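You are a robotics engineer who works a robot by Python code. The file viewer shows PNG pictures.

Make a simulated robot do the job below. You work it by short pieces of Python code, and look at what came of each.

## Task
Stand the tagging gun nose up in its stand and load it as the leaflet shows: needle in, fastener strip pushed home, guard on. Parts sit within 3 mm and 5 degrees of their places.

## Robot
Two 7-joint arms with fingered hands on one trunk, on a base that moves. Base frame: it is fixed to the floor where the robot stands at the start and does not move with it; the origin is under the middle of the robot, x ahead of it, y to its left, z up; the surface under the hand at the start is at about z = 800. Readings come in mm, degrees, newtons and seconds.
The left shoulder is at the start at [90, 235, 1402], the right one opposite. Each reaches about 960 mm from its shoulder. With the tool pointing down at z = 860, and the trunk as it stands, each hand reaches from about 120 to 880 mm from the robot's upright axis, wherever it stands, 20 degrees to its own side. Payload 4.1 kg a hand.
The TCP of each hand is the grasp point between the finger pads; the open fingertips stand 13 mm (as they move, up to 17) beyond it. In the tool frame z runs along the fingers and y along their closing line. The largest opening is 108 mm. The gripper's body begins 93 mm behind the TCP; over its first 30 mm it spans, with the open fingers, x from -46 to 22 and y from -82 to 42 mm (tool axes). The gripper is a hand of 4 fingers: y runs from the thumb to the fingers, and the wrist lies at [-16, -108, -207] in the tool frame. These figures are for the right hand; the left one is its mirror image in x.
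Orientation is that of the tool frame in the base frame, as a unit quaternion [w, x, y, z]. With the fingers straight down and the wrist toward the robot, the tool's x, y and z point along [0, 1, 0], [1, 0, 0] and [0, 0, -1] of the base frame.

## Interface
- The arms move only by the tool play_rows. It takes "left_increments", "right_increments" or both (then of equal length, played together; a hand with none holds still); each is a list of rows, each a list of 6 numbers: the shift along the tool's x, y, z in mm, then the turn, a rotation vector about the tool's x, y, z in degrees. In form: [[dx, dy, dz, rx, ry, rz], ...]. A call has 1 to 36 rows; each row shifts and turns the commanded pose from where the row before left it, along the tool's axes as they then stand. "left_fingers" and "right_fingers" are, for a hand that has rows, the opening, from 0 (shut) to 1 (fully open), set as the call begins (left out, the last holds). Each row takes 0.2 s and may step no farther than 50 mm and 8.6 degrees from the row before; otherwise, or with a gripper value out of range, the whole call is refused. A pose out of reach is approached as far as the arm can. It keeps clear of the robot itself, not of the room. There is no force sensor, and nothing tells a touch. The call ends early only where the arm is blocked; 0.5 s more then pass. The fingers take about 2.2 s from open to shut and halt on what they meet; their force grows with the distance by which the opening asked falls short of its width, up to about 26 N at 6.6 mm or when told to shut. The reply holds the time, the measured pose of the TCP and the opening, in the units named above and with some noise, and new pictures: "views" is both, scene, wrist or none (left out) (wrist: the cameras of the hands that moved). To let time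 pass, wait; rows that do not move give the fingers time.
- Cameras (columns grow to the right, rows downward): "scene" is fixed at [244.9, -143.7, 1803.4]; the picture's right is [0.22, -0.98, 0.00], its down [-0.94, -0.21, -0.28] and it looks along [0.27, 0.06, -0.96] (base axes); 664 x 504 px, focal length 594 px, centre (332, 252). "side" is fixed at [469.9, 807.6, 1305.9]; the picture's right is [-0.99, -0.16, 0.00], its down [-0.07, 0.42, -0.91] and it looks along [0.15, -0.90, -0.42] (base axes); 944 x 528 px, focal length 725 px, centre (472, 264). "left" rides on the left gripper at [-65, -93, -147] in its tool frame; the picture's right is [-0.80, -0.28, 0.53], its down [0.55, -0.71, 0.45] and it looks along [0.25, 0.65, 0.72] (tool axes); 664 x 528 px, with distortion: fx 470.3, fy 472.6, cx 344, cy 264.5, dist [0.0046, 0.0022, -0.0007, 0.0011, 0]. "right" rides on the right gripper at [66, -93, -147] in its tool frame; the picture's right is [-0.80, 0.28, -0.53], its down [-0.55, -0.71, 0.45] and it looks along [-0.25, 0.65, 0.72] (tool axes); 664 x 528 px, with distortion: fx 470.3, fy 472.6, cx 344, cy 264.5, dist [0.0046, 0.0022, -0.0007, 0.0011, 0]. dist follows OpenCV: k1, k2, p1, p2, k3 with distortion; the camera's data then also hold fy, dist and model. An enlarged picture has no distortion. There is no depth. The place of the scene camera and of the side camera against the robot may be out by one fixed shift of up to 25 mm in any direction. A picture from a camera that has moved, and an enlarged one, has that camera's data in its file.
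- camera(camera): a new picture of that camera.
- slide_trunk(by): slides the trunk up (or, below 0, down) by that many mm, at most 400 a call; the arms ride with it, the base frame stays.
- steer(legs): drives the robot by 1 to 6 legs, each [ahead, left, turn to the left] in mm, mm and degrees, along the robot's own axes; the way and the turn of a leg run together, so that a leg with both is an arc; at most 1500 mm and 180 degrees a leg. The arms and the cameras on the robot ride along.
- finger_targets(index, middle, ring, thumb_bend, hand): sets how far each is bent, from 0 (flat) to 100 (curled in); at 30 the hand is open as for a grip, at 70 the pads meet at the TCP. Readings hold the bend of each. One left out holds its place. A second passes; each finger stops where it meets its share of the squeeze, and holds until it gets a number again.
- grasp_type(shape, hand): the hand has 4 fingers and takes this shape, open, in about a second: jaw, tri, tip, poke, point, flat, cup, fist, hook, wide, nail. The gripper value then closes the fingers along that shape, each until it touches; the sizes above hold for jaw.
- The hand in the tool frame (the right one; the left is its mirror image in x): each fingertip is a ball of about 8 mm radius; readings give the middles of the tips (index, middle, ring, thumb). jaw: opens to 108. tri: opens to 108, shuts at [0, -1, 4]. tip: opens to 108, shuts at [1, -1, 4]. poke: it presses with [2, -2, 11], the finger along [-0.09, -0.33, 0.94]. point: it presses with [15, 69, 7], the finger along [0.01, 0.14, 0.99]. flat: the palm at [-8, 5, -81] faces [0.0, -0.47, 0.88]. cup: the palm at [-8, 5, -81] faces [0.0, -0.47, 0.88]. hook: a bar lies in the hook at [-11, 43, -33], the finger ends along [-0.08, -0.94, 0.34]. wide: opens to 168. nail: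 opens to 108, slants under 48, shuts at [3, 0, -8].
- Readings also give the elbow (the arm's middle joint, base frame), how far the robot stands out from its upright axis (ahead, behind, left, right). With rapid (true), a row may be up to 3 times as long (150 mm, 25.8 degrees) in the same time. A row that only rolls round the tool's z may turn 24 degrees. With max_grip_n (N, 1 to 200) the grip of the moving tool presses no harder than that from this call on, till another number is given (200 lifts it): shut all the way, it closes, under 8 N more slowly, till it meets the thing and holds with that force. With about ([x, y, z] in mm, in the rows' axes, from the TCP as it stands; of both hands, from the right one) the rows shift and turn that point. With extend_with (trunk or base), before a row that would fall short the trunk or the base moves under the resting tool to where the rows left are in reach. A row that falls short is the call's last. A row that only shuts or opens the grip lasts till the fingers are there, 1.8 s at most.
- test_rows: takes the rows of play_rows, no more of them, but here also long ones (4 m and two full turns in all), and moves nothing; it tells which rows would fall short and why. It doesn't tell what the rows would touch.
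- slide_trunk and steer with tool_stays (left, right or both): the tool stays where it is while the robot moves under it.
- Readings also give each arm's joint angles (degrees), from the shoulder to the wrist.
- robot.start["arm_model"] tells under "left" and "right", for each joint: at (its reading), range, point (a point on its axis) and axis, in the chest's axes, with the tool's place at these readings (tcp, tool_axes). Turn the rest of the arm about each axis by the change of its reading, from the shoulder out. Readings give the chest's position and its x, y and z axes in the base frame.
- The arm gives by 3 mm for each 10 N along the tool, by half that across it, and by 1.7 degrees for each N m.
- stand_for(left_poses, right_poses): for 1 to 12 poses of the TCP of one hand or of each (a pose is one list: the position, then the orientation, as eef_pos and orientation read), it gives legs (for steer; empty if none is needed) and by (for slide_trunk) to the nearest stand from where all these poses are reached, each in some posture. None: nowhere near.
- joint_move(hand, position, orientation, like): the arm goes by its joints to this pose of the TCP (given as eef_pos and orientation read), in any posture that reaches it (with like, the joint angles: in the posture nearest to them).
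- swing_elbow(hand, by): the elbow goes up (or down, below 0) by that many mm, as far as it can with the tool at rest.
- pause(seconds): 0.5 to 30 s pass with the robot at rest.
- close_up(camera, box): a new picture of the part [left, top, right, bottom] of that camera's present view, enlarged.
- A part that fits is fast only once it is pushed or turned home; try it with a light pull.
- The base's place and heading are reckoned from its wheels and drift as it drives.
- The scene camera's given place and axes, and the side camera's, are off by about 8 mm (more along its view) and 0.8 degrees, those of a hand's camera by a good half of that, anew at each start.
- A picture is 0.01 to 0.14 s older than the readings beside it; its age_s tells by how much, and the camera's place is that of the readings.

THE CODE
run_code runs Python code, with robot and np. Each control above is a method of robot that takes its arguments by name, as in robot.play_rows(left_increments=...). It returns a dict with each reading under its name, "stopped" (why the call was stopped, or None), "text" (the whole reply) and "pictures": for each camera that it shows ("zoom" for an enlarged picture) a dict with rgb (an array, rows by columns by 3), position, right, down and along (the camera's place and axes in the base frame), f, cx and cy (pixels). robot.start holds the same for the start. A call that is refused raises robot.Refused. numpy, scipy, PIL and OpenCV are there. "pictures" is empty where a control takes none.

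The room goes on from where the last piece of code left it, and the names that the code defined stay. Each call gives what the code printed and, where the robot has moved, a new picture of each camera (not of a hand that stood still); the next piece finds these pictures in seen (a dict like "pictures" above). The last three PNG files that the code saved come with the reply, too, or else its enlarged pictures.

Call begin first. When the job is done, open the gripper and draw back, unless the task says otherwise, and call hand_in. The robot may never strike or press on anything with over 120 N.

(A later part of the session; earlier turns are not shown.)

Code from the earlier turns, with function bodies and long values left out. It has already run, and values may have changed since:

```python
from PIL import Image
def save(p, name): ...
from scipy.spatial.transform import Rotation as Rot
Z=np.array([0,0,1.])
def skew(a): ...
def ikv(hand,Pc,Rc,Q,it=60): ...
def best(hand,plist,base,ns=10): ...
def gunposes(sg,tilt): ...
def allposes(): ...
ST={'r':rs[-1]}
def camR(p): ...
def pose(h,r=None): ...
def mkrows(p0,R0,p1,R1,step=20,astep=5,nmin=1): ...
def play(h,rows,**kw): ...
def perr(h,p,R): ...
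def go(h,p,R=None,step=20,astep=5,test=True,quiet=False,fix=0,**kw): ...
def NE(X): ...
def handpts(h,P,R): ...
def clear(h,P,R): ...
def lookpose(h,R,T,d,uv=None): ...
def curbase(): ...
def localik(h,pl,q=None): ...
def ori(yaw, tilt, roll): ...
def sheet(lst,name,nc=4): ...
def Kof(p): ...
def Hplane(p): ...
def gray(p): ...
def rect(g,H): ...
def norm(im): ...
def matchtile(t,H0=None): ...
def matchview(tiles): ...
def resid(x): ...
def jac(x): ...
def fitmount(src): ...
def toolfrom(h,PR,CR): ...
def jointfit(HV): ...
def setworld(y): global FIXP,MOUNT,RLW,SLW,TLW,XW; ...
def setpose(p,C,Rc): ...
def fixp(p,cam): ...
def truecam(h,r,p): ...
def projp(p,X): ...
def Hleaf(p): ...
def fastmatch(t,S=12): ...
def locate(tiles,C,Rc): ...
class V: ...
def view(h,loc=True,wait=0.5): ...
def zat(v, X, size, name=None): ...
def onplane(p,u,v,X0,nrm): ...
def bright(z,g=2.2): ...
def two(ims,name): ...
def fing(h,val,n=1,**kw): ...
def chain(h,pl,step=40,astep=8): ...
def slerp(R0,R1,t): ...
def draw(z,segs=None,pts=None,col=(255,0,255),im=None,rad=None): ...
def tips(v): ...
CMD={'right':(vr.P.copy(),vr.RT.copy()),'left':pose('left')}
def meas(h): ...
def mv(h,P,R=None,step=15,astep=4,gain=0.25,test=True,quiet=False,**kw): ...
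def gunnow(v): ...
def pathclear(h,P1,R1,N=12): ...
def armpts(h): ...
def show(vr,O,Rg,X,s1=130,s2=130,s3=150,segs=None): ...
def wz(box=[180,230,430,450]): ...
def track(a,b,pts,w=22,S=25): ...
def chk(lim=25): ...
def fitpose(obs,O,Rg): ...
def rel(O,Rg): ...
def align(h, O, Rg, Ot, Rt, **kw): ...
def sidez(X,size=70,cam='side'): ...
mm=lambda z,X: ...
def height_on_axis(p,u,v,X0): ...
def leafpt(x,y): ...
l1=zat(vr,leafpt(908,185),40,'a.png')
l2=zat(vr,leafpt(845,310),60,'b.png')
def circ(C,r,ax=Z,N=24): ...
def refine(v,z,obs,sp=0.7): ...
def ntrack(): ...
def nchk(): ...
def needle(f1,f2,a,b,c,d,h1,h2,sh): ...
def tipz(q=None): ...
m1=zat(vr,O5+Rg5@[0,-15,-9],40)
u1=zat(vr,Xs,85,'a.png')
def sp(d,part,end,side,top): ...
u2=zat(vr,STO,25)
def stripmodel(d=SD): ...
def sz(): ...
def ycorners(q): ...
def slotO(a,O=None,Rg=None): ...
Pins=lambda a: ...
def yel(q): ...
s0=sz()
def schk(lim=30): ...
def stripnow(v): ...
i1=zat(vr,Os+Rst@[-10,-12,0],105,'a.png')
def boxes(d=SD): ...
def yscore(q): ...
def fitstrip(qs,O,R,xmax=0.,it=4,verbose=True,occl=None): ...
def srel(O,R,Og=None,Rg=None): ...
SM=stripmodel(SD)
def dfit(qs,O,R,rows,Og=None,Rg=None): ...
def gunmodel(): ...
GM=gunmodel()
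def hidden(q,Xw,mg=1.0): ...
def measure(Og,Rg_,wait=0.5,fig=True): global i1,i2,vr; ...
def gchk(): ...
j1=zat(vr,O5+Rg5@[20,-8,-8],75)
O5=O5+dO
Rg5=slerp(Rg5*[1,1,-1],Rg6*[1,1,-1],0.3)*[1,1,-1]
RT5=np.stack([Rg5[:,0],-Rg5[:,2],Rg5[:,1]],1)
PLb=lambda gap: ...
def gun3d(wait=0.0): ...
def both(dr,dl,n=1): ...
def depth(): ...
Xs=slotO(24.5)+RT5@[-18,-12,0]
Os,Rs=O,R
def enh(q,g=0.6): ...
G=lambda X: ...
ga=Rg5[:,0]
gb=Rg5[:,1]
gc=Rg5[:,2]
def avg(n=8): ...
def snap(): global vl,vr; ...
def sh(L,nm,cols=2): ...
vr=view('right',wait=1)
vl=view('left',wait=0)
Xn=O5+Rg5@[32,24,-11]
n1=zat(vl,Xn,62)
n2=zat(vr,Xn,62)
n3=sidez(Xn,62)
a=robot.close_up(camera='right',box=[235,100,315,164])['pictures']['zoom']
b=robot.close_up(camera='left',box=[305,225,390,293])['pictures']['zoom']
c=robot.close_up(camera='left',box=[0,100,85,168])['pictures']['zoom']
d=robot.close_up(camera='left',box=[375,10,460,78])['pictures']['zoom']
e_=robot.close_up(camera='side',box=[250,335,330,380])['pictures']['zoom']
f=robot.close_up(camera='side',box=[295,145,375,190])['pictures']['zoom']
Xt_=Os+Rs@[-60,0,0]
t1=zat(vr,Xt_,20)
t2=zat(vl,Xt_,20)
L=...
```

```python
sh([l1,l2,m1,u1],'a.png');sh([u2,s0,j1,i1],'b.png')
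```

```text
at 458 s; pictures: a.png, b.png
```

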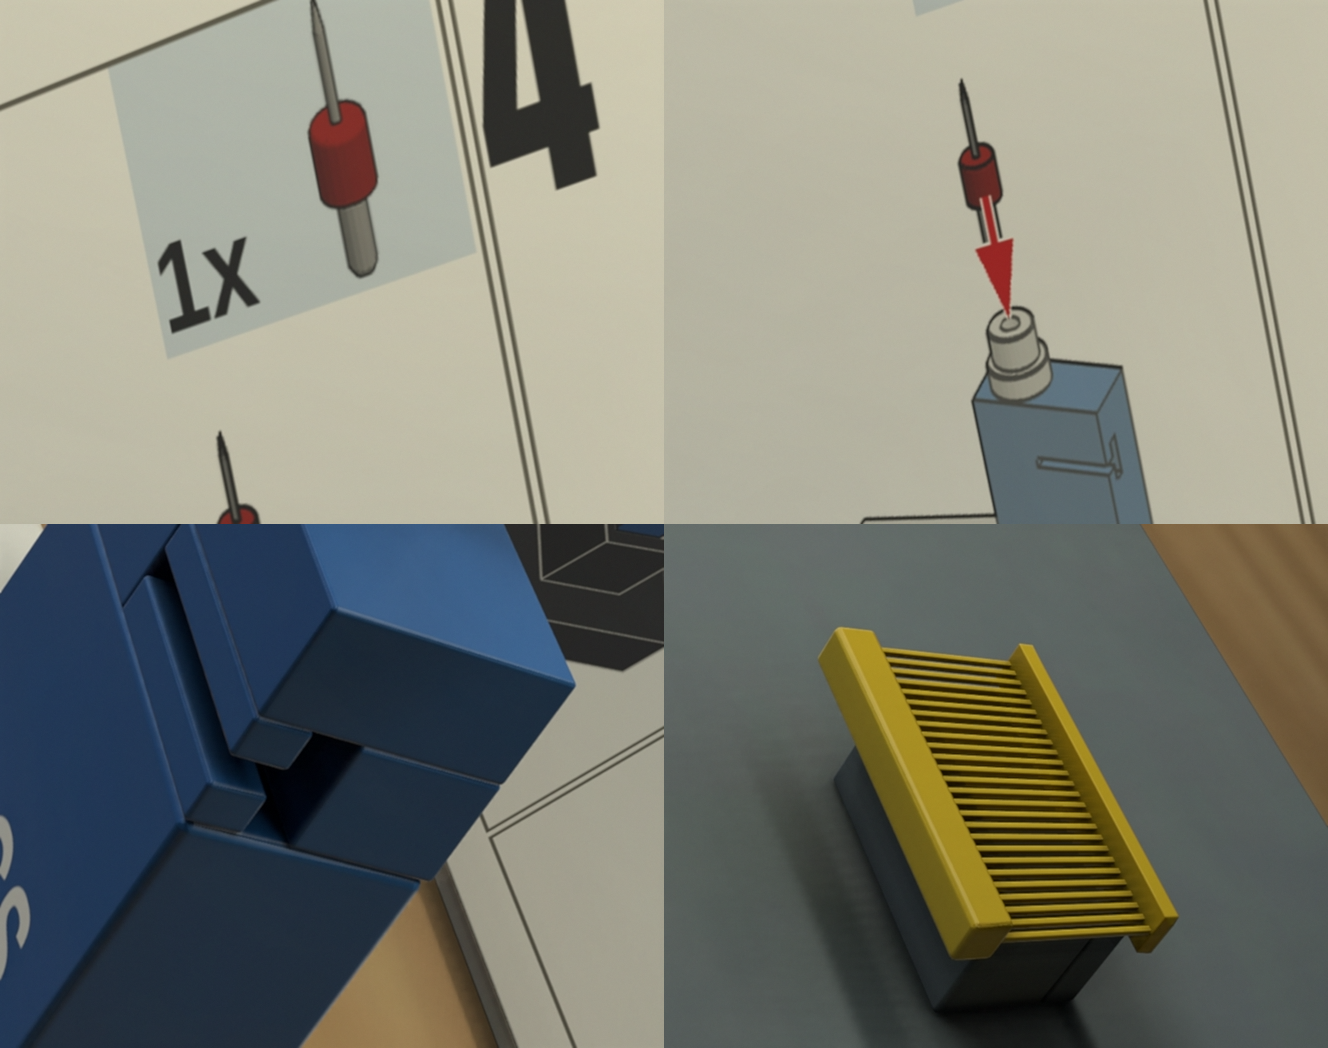

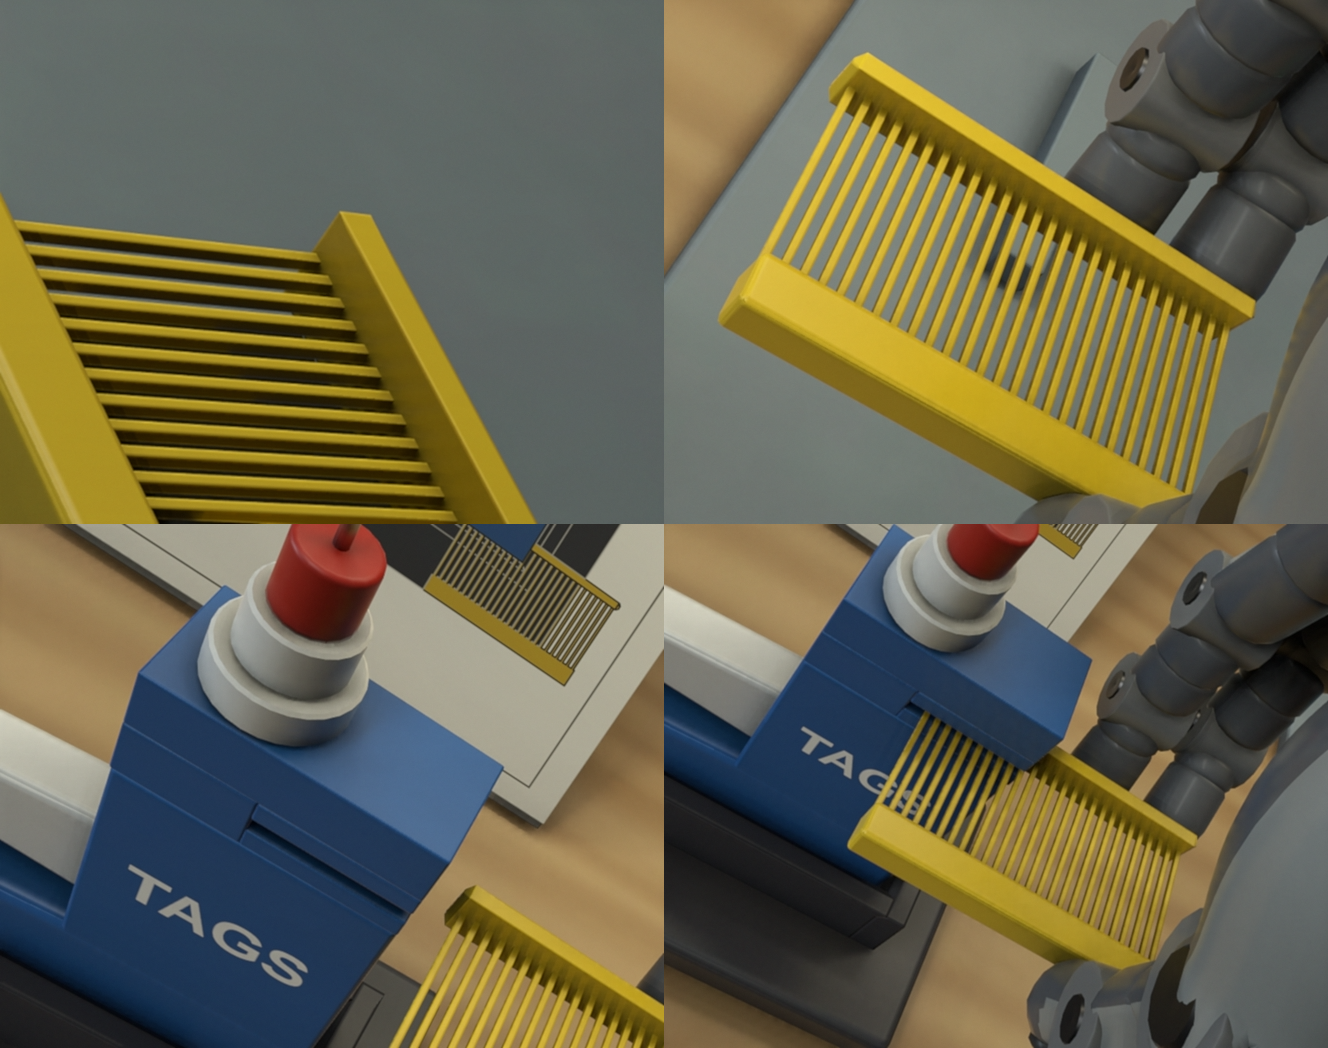

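```python
P,R=CMD['right'];RR0=R.copy();PRtail=P.copy()
mv('right',P-ga*12,gain=0)
mv('right',P-ga*20+Z*60,gain=0)
ST['r']=robot.grasp_type(shape='poke',hand='right')
r=fing('right',0.0,max_grip_n=200)
print(r['right_fingertips'])
# finger nearly vertical, hand leaning a little away from the needle
Rp=Rot.from_rotvec(np.radians(-8)*gc*np.sign(np.cross(gc,gb)@ga)).as_matrix()@Rot.from_rotvec(np.radians(12)*RR0[:,0]*-1).as_matrix()@RR0
print(np.round(Rg5.T@Rp,2),'finger dir',np.round(Rg5.T@Rp@[-0.09,-0.33,0.94],2))
```

```text
right at [524.6   3.6 905.4] err [-1.01  1.16 -0.23] [ 0.13 -0.16 -0.03] q [6, 18, -59, 116, -25, -96, 76] w 0.4
right at [521.8  -4.3 964.5] err [-0.51  0.55 -1.11] [ 0.22 -0.1  -0.03] q [8, 18, -57, 126, -24, -106, 71] w 0.4
open 0.0 0.4 [71.0, 93.0, 95.0, 100.0] [[1.7, 0.8, 3.7], [-9.7, -5.1, -50.4], [-27.1, -7.4, -60.6], [6.4, -2.6, -44.6]]
[[1.7, 0.8, 3.7], [-9.7, -5.1, -50.4], [-27.1, -7.4, -60.6], [6.4, -2.6, -44.6]]
[[ 0.99 -0.06  0.1 ]
 [ 0.11  0.24 -0.97]
 [-0.04 -0.97 -0.24]] finger dir [ 0.03 -1.    0.1 ]
at 466 s; pictures: scene, right, side
```

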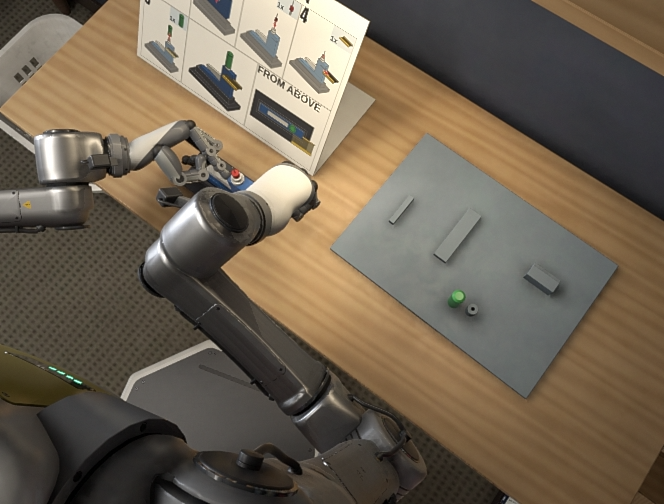

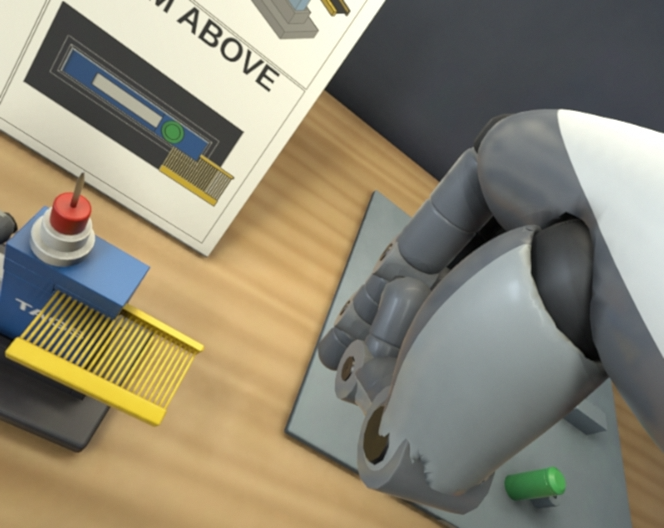

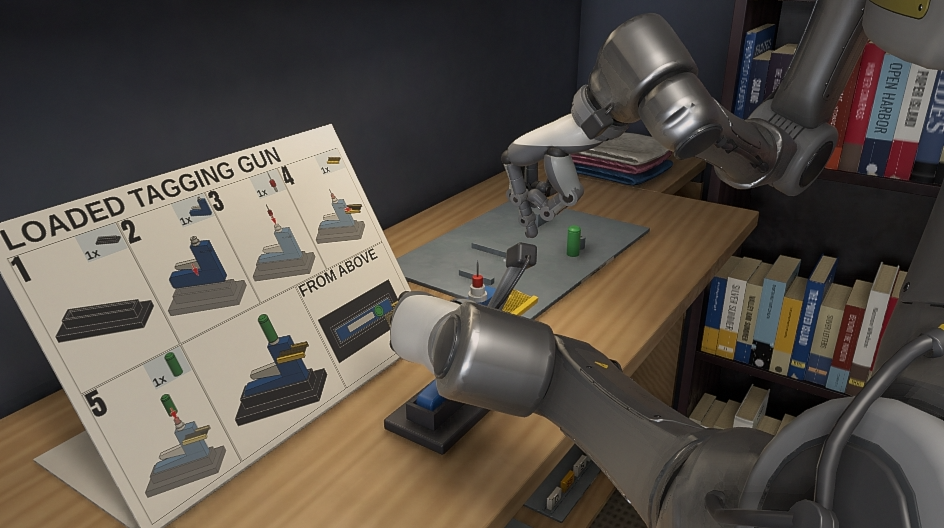

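```python
tipR=np.array([1.7,0.8,3.7])
Ppk=lambda h:O5+Rg5@[8,h,-11]-Rp@tipR
mv('right',Ppk(30)-ga*35,Rp,gain=0)
mv('right',Ppk(16),Rp,gain=0,step=8)
vr=view('right');vl=view('left',wait=0);print(G(tips(vr)))
X=O5+Rg5@[15,20,-11]
sh([zat(vr,X,90),zat(vl,X,90)],'a.png');save(sidez(X,90),'b.png')
```

```text
right at [547.   40.1 947.5] err [-1.06  1.97 -1.74] [ 0.18  0.19 -0.1 ] q [7, 17, -64, 117, -37, -93, 83] w 0.4
right at [561.8  72.2 935.2] err [-0.74  2.17 -0.11] [ 0.18  0.19 -0.1 ] q [8, 12, -64, 110, -38, -92, 85] w 0.4
right leaflet pts 56 (array([ 0.  , -0.1 , -0.03, -0.33, -0.36, -1.42]), 0.06)
left leaflet pts 50 (array([-0.02, -0.11, -0.01,  0.43, -0.26, -1.2 ]), 0.07)
[[ 10.1  15.3  -8.4]
 [ -7.7  64.1   9.1]
 [-25.9  71.4  14.4]
 [  8.7  60.9   4.7]]
at 469 s; pictures: scene, right, side, a.png, b.png
```

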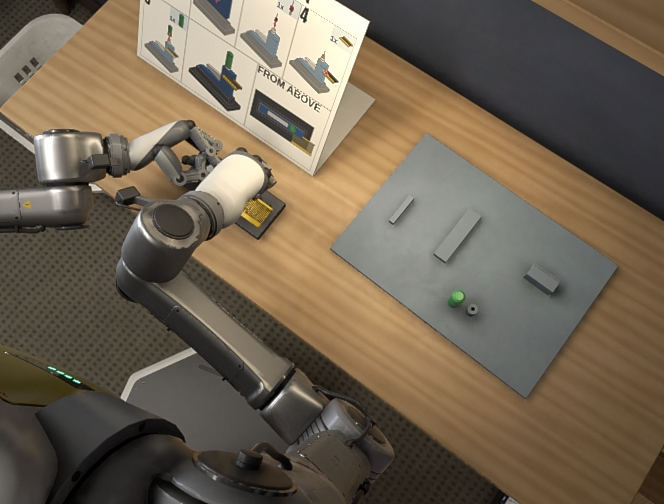

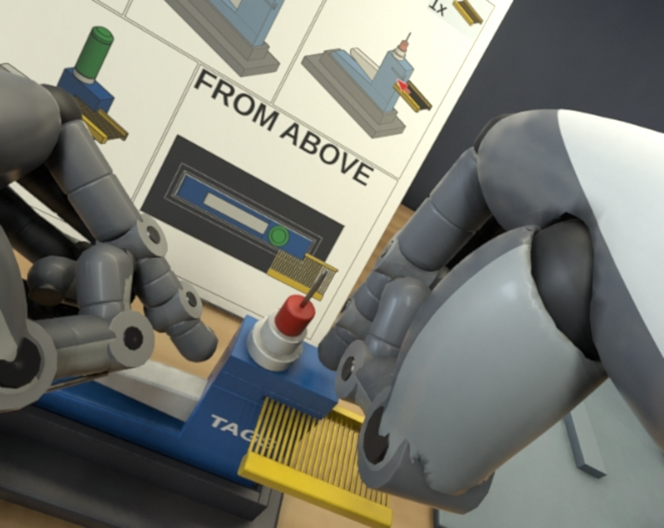

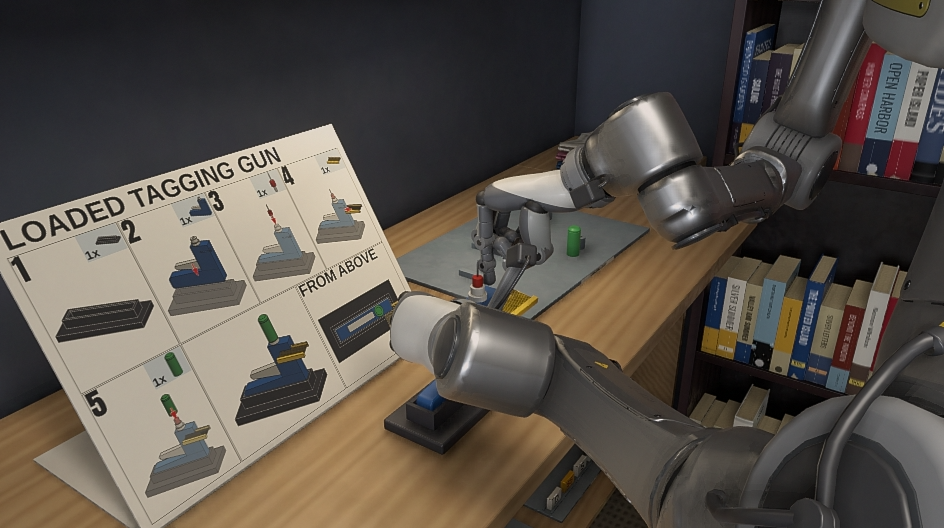

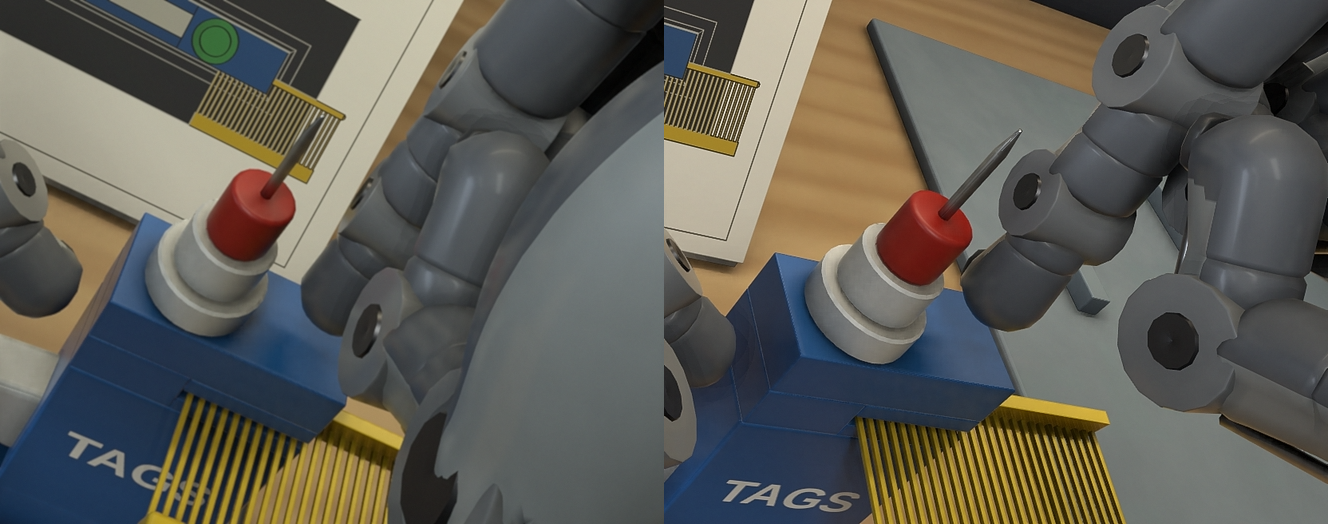

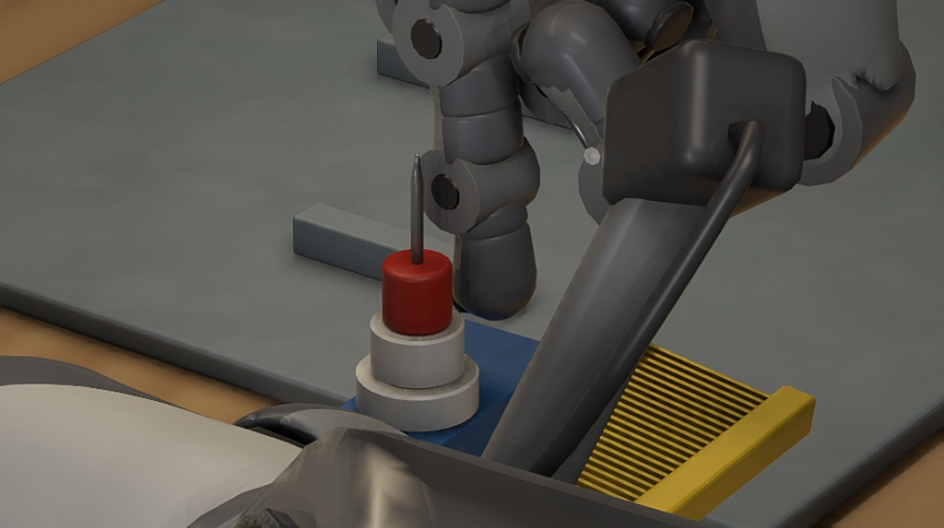

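```python
both(-ga*1.5-gc*2,0*ga,1)
both(-Z*6,0*ga,2)
sR=sidez(O5+Rg5@[32,24,-11],62); uvs=[projp(sR,O5+Rg5@x)[0] for x in([32,27,-11],[32,44,-11])]
e0=avg(5); Pz=CMD['right'][0].copy()
for k in range(5):
    both(-Z*2,0*ga,2); e=avg(5)
    print(k,'give',np.round(e[0]-e0[0],2),track(sR,sidez(O5+Rg5@[32,24,-11],62),uvs[:1],w=30,S=40))
    if (e[0]-e0[0])[1]>7.5: break
```

```text
err R [0.75 0.59 1.66] L [ 1.98  0.55 -0.71] tips [3.0, -0.6, 2.7] [-2.7, 0.1, 2.5]
  err R [ 1.02 -0.61  1.29] L [ 1.97  0.55 -0.69] tips [3.0, -0.6, 2.7] [-2.7, 0.1, 2.5]
0 give [ 0.28 -1.2  -0.37] [(-0.1, 0.1, 0.96)]
  err R [2.18 0.89 0.53] L [ 1.95  0.55 -0.68] tips [4.7, -7.4, -1.4] [-2.7, 0.1, 2.5]
1 give [ 1.43  0.29 -1.13] [(33.9, 10.9, 0.83)]
  err R [1.53 2.51 0.64] L [ 2.02  0.59 -0.54] tips [3.5, -3.9, 0.9] [-2.7, 0.1, 2.5]
2 give [ 0.79  1.91 -1.02] [(21.0, 1.9, 0.91)]
  err R [1.81 4.57 0.23] L [ 2.04  0.65 -0.44] tips [3.0, -3.9, 1.8] [-2.7, 0.1, 2.5]
3 give [ 1.06  3.97 -1.43] [(4.6, -1.9, 0.95)]
  err R [ 1.2   6.16 -0.67] L [ 1.88  0.75 -0.34] tips [4.7, -8.4, -0.8] [-2.7, 0.1, 2.5]
4 give [ 0.46  5.57 -2.33] [(31.8, 8.4, 0.89)]
at 489 s; pictures: scene, right, side, 1325_zoom.png, 1332_zoom.png, 1339_zoom.png
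```

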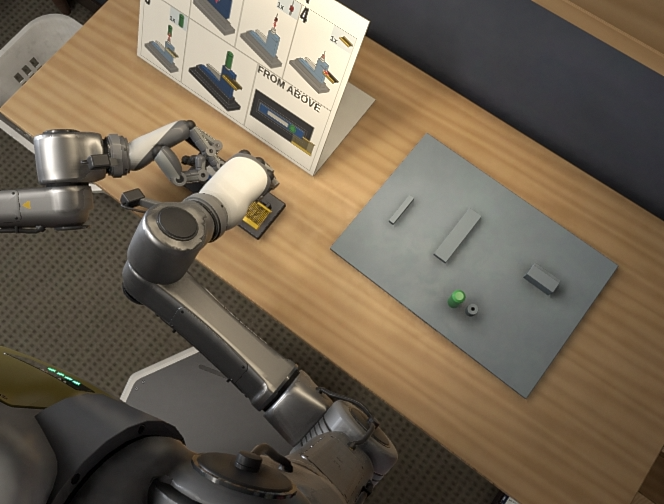

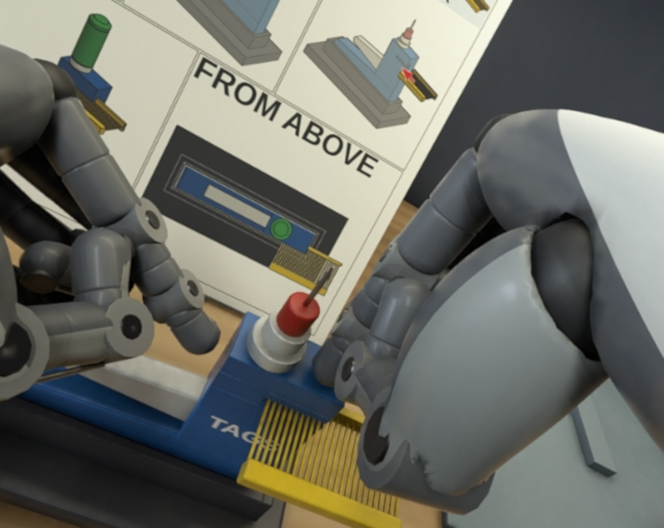

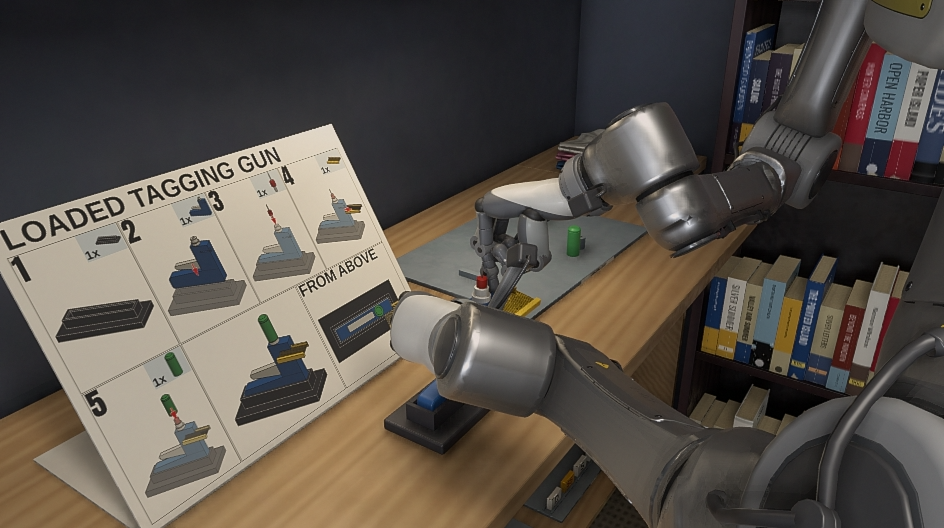

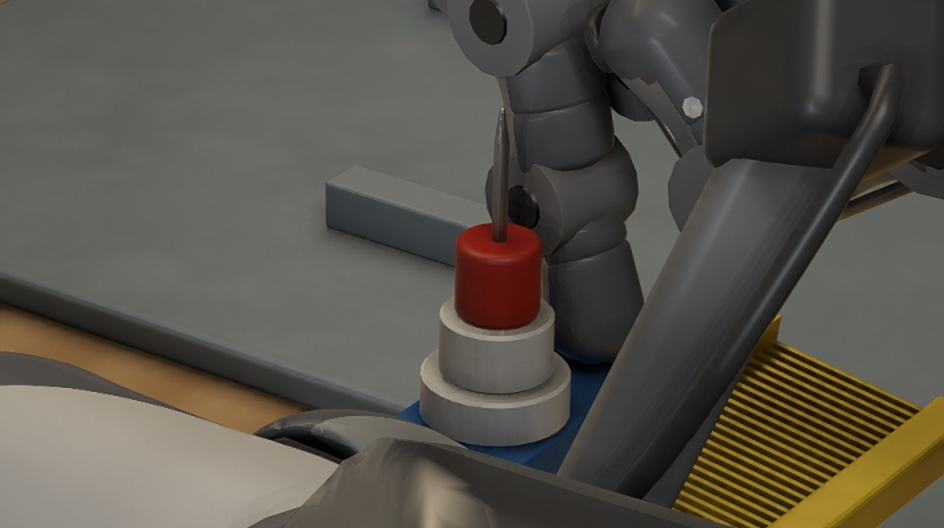

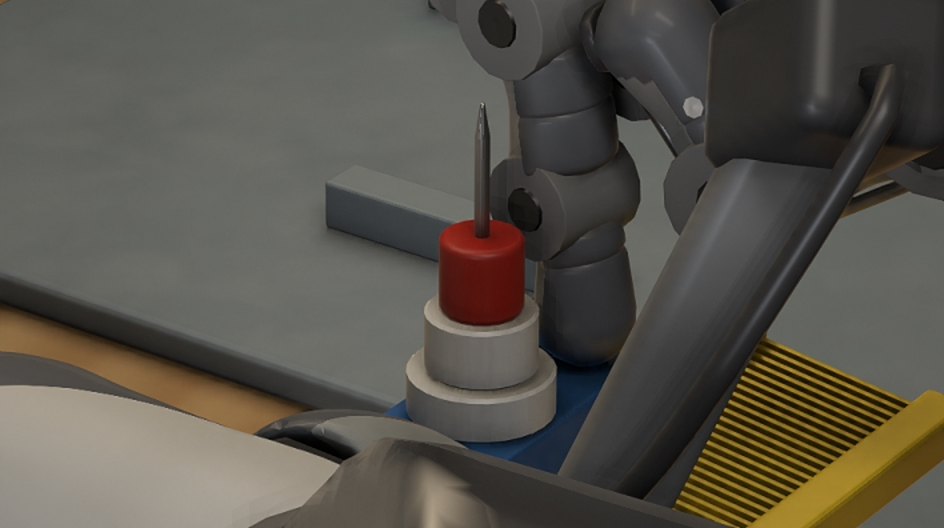

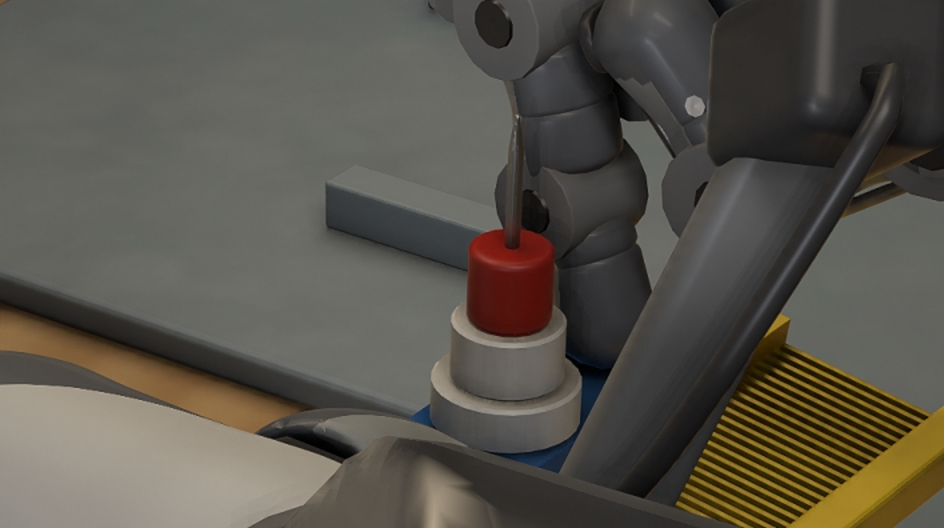

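```python
both(Z*10,0*ga,5)
both(Z*12,0*ga,3)
ST['r']=robot.pause(seconds=1)
print(track(sR,sidez(O5+Rg5@[32,24,-11],62),uvs[:1],w=30,S=40))
mv('right',Ppk(34)-ga*40,Rp,gain=0)
mv('right',PRtail-ga*20+Z*60,RR0,gain=0)
ST['r']=robot.grasp_type(shape='tri',hand='right')
fing('right',0.55,max_grip_n=4)
vr=view('right');vl=view('left',wait=0)
zl=zat(vl,Xs,100); zr=zat(vr,Os+Rs@[-25,-10,0],100)
for q,nm in((zl,'a.png'),(zr,'b.png')): Image.fromarray(draw(q,O5+GM@Rg5.T,im=draw(q,Os+SM@Rs.T),col=(0,255,255))).save(nm)
```

```text
[(1.4, 0.1, 0.75)]
right at [546.1  33.5 951.5] err [ 0.11 -0.08 -1.73] [0.31 0.15 0.08] q [6, 17, -63, 118, -37, -93, 82] w 0.4
right at [522.7  -4.4 964.5] err [ 0.39  0.45 -1.11] [ 0.36  0.12 -0.04] q [8, 18, -57, 125, -23, -106, 71] w 0.4
open 0.55 59.0 [48.0, 48.0, 95.0, 48.0] [[8.9, 37.0, 3.5], [-10.7, 37.0, 4.2], [-27.1, -7.4, -60.6], [-4.2, -37.4, 2.8]]
right leaflet pts 35 (array([ 0.13,  0.09,  0.07, -0.27, -0.98,  0.01]), 0.08)
left leaflet pts 50 (array([-0.02, -0.11, -0.02,  0.46, -0.27, -1.21]), 0.07)
at 498 s; pictures: scene, right, side, a.png, b.png
```

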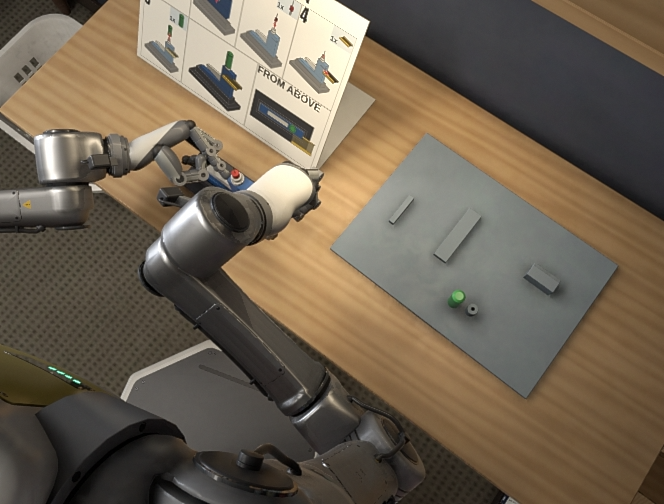

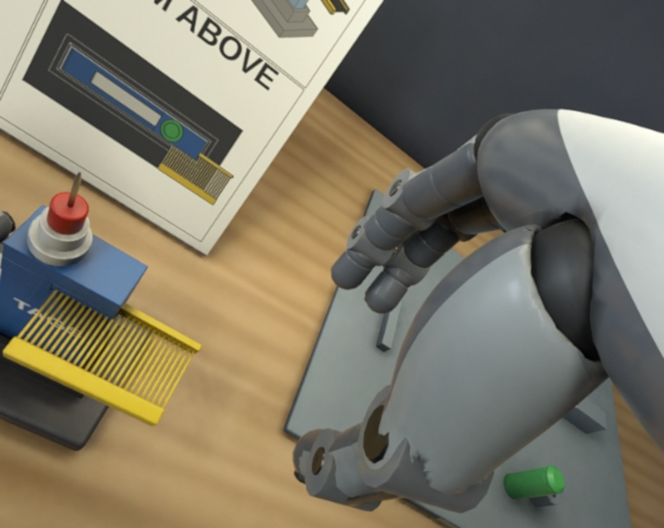

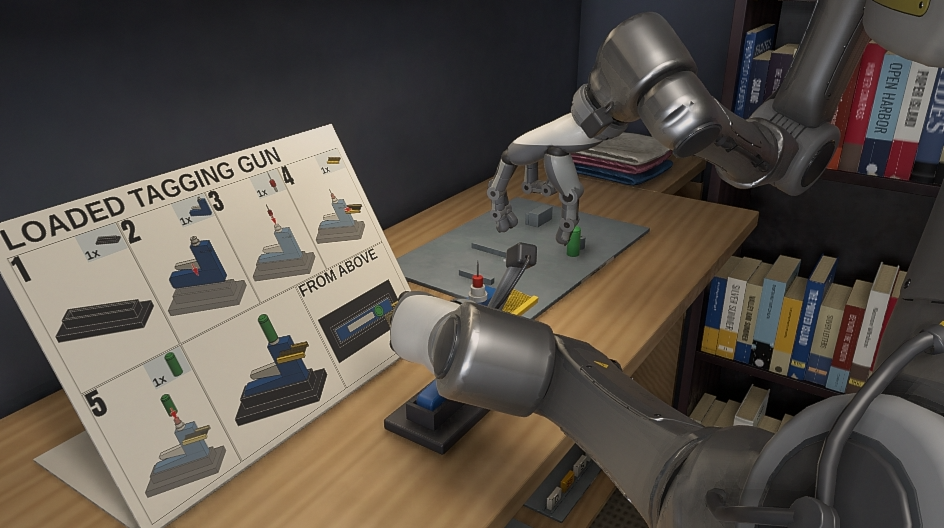

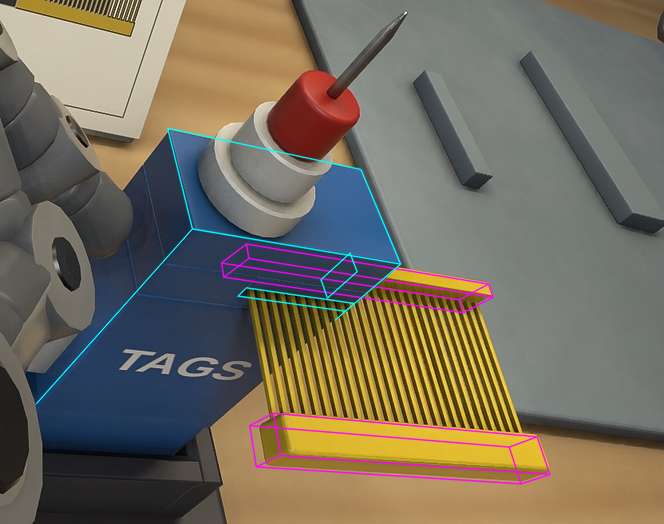

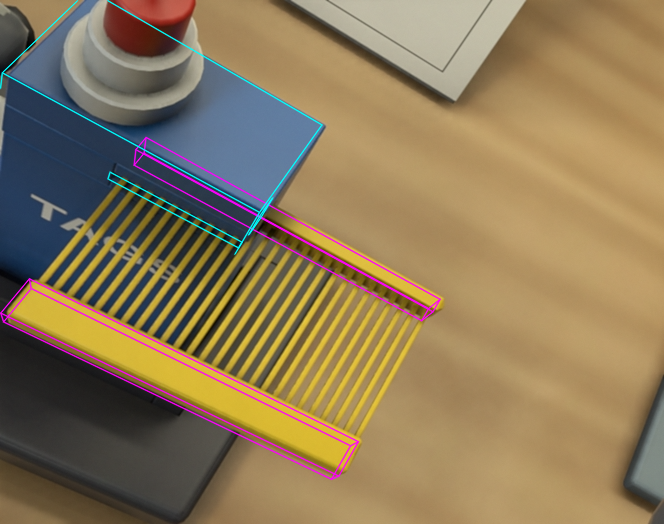

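```python
qs=[zl,zr]
O,R,rows=fitstrip(qs,Os,Rs,it=6,occl=lambda qi,bi,X:hidden(qs[qi],Os+Rs@X)); srel(O,R); Os,Rs=O,R
print('tail',G(Os+Rs@[-61.8,0,0]),'nose',G(Os),'thick tail',G(Os+Rs@[-61.8,-32.4,0]),'thick nose',G(Os+Rs@[0,-32.4,0]))
dfit(qs,O,R,rows)
# hand orientation: the former level grip, rolled with the strip
Rroll=Rot.from_rotvec(np.radians(-7)*RT5[:,0]).as_matrix()
Rg_=Rroll@RR0
print(np.round(Rg5.T@Rg_,3))
for nm,t in(('idx',[9.5,25,4.4]),('mid',[-9.7,25,4.2]),('th',[-2.5,-25,2.8])): print(nm,np.round(Rg5.T@Rg_@t,1),np.round(Rg5.T@RR0@t,1))
```

```text
strip fit n [44, 79] med 0.091
  nose along/out/up [23.99  0.12  0.72]  rot about e,n,z [-8.2   0.87  0.22]
tail [-37.8 -16.2  -7.4] nose [ 24.  -15.3  -7.1] thick tail [-37.9 -20.8  24.7] thick nose [ 23.9 -19.9  25. ]
[[ 1.   -0.04 -0.03]
 [-0.02  0.16 -0.99]
 [-0.04 -0.99 -0.16]]
idx [  8.4  -0.6 -25.7] [  8.4  -3.8 -25.5]
mid [-10.7  -0.  -24.9] [-10.7  -3.1 -24.7]
th [-1.6 -6.6 24.3] [-1.6 -3.6 25. ]
at 498 s; pictures: a.png, b.png
```

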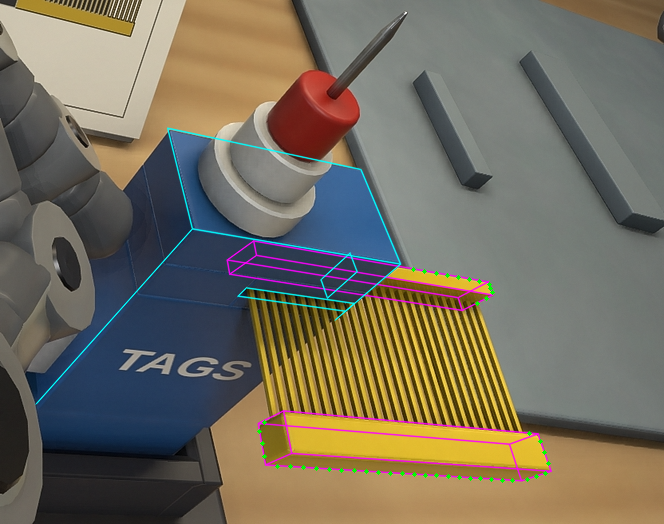

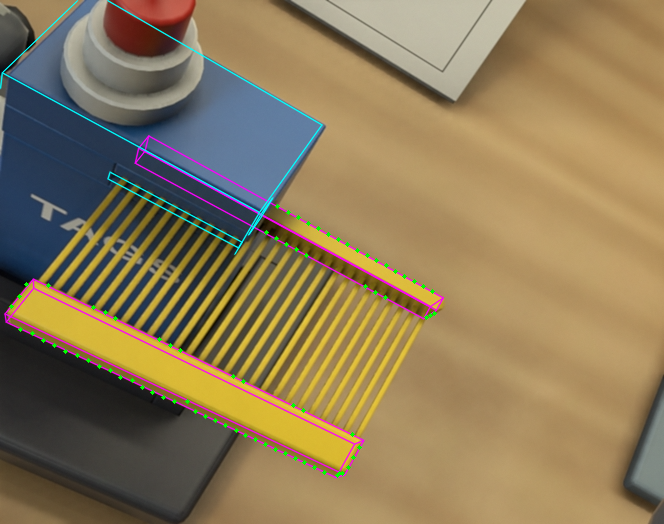

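```python
Rg_=Rot.from_rotvec(np.radians(-8)*RT5[:,0]).as_matrix()@RR0
Pg=O5+Rg5@[-23,-15.3,10.1]
mv('right',Pg-ga*18+Z*35,Rg_,gain=0)
mv('right',Pg-ga*8,Rg_,gain=0,step=8)
vr=view('right');print('true',G(vr.P),G(tips(vr)))
d=Pg-vr.P-ga*3
mv('right',CMD['right'][0]+d,gain=0,test=False)
fing('right',0.45)
vr=view('right');print('true',G(vr.P),G(tips(vr)));vl=view('left',wait=0)
zl=zat(vl,Xs,100); zr=zat(vr,Os+Rs@[-30,-14,0],100)
for q,nm in((zl,'a.png'),(zr,'b.png')): Image.fromarray(draw(q,Os+SM@Rs.T,tips(vr)[[0,1,3]],rad=7.5)).save(nm)
```

```text
right at [525.5  35.5 935. ] err [-0.22  0.33 -0.64] [ 0.39  0.26 -0.08] q [7, 15, -65, 116, -35, -100, 78] w 58.9
right at [528.7  44.5 900.5] err [-1.14  0.22 -0.16] [ 0.29  0.2  -0.08] q [7, 15, -66, 110, -35, -96, 82] w 58.9
right leaflet pts 17 (array([-0.05, -0.07, -0.04,  0.31, -0.21, -0.51]), 0.05)
true [-30.6 -16.2  11.3] [[-23.3 -13.5 -26.1]
 [-42.9 -13.9 -25.4]
 [-56.   42.8  29.9]
 [-34.4 -25.2  48.4]]
right at [533.1  50.5 902. ] err [0.23 2.49 0.46] [ 0.39  0.26 -0.08] q [7, 14, -66, 109, -35, -96, 82] w 58.9
open 0.45 49.0 [52.0, 52.0, 95.0, 51.0] [[9.0, 32.0, 3.9], [-10.6, 32.5, 3.8], [-26.8, -7.1, -59.8], [-3.3, -31.6, 2.3]]
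right leaflet pts 20 (array([-0.07, -0.08, -0.15, -0.03, -1.  , -0.82]), 0.06)
true [-25.4 -14.9   9.8] [[-17.8 -13.5 -22.8]
 [-37.4 -13.  -22.4]
 [-50.5  43.4  28.9]
 [-27.5 -22.5  40.6]]
left leaflet pts 50 (array([-0.02, -0.11, -0.02,  0.39, -0.29, -1.21]), 0.07)
at 503 s; pictures: scene, right, side, a.png, b.png
```

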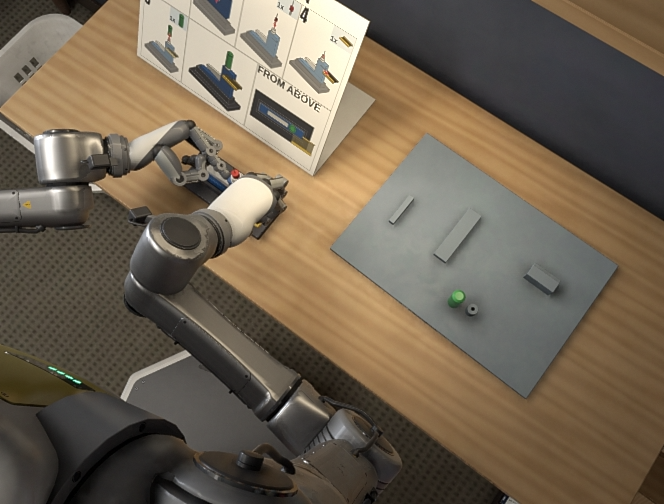

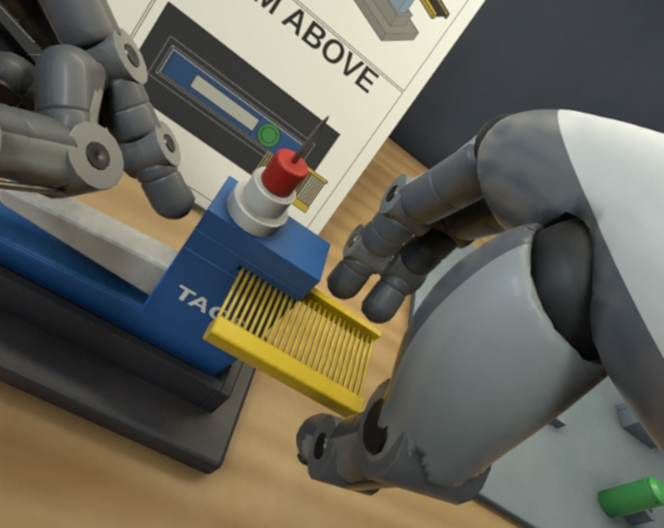

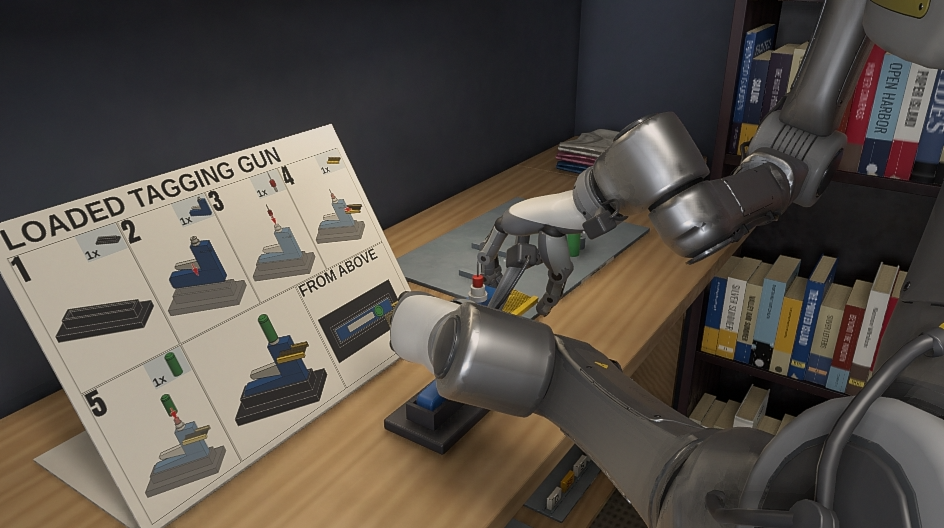

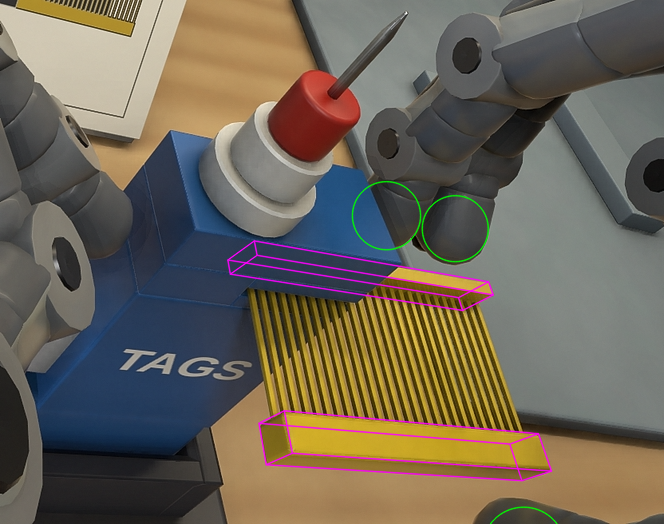

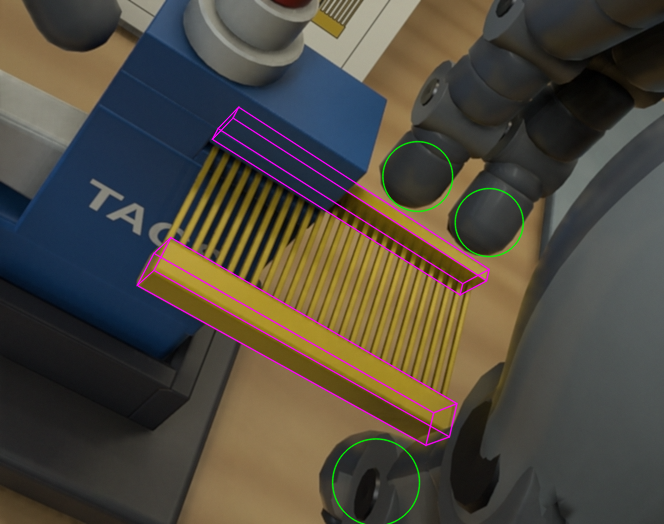

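```python
both(ga*2.5-gb*1.3,0*ga,1)
fing('right',0.0,max_grip_n=5)
ST['r']=robot.pause(seconds=1.0)
def meas(O,R,fig=True,wait=0.5):
    global vr,vl,zl,zr,qs
    vr=view('right',wait=wait);vl=view('left',wait=0)
    zl=zat(vl,Xs,100); zr=zat(vr,O+R@[-25,-14,0],100); qs=[zl,zr]
    O2,R2,rows=fitstrip(qs,O,R,it=6,occl=lambda qi,bi,X:hidden(qs[qi],O+R@X)); d,w=srel(O2,R2)
    t=track(sR,sidez(O5+Rg5@[32,24,-11],62),uvs[:1],w=30,S=40)[0]
    print('  gun px',t,'lean deg',round(t[0]/16.7,2),'tips',G(tips(vr)[[0,1,3]]).tolist(),'w',ST['r']['right_grip_width'])
    if fig: dfit(qs,O2,R2,rows)
    return O2,R2
sR=sidez(O5+Rg5@[32,24,-11],62)
Os,Rs=meas(Os,Rs)
```

```text
open 0.0 34.2 [59.0, 59.0, 98.0, 56.0] [[8.9, 21.9, 4.1], [-8.8, 23.3, 4.4], [-26.6, -8.1, -64.9], [-2.3, -27.0, 3.8]]
right leaflet pts 20 (array([-0.04, -0.07, -0.01, -0.29,  0.07,  0.53]), 0.08)
left leaflet pts 50 (array([-0.02, -0.11, -0.01,  0.43, -0.28, -1.2 ]), 0.07)
  strip fit n [39, 49] med 0.069
  nose along/out/up [24.18 -0.99  1.02]  rot about e,n,z [-8.81  1.    0.18]
  gun px (-0.1, -0.0, 1.0) lean deg -0.01 tips [[-15.8, -17.2, -13.1], [-33.6, -17.0, -13.7], [-25.1, -25.0, 35.6]] w 34.0
at 506 s; pictures: scene, right, side, a.png, b.png
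```

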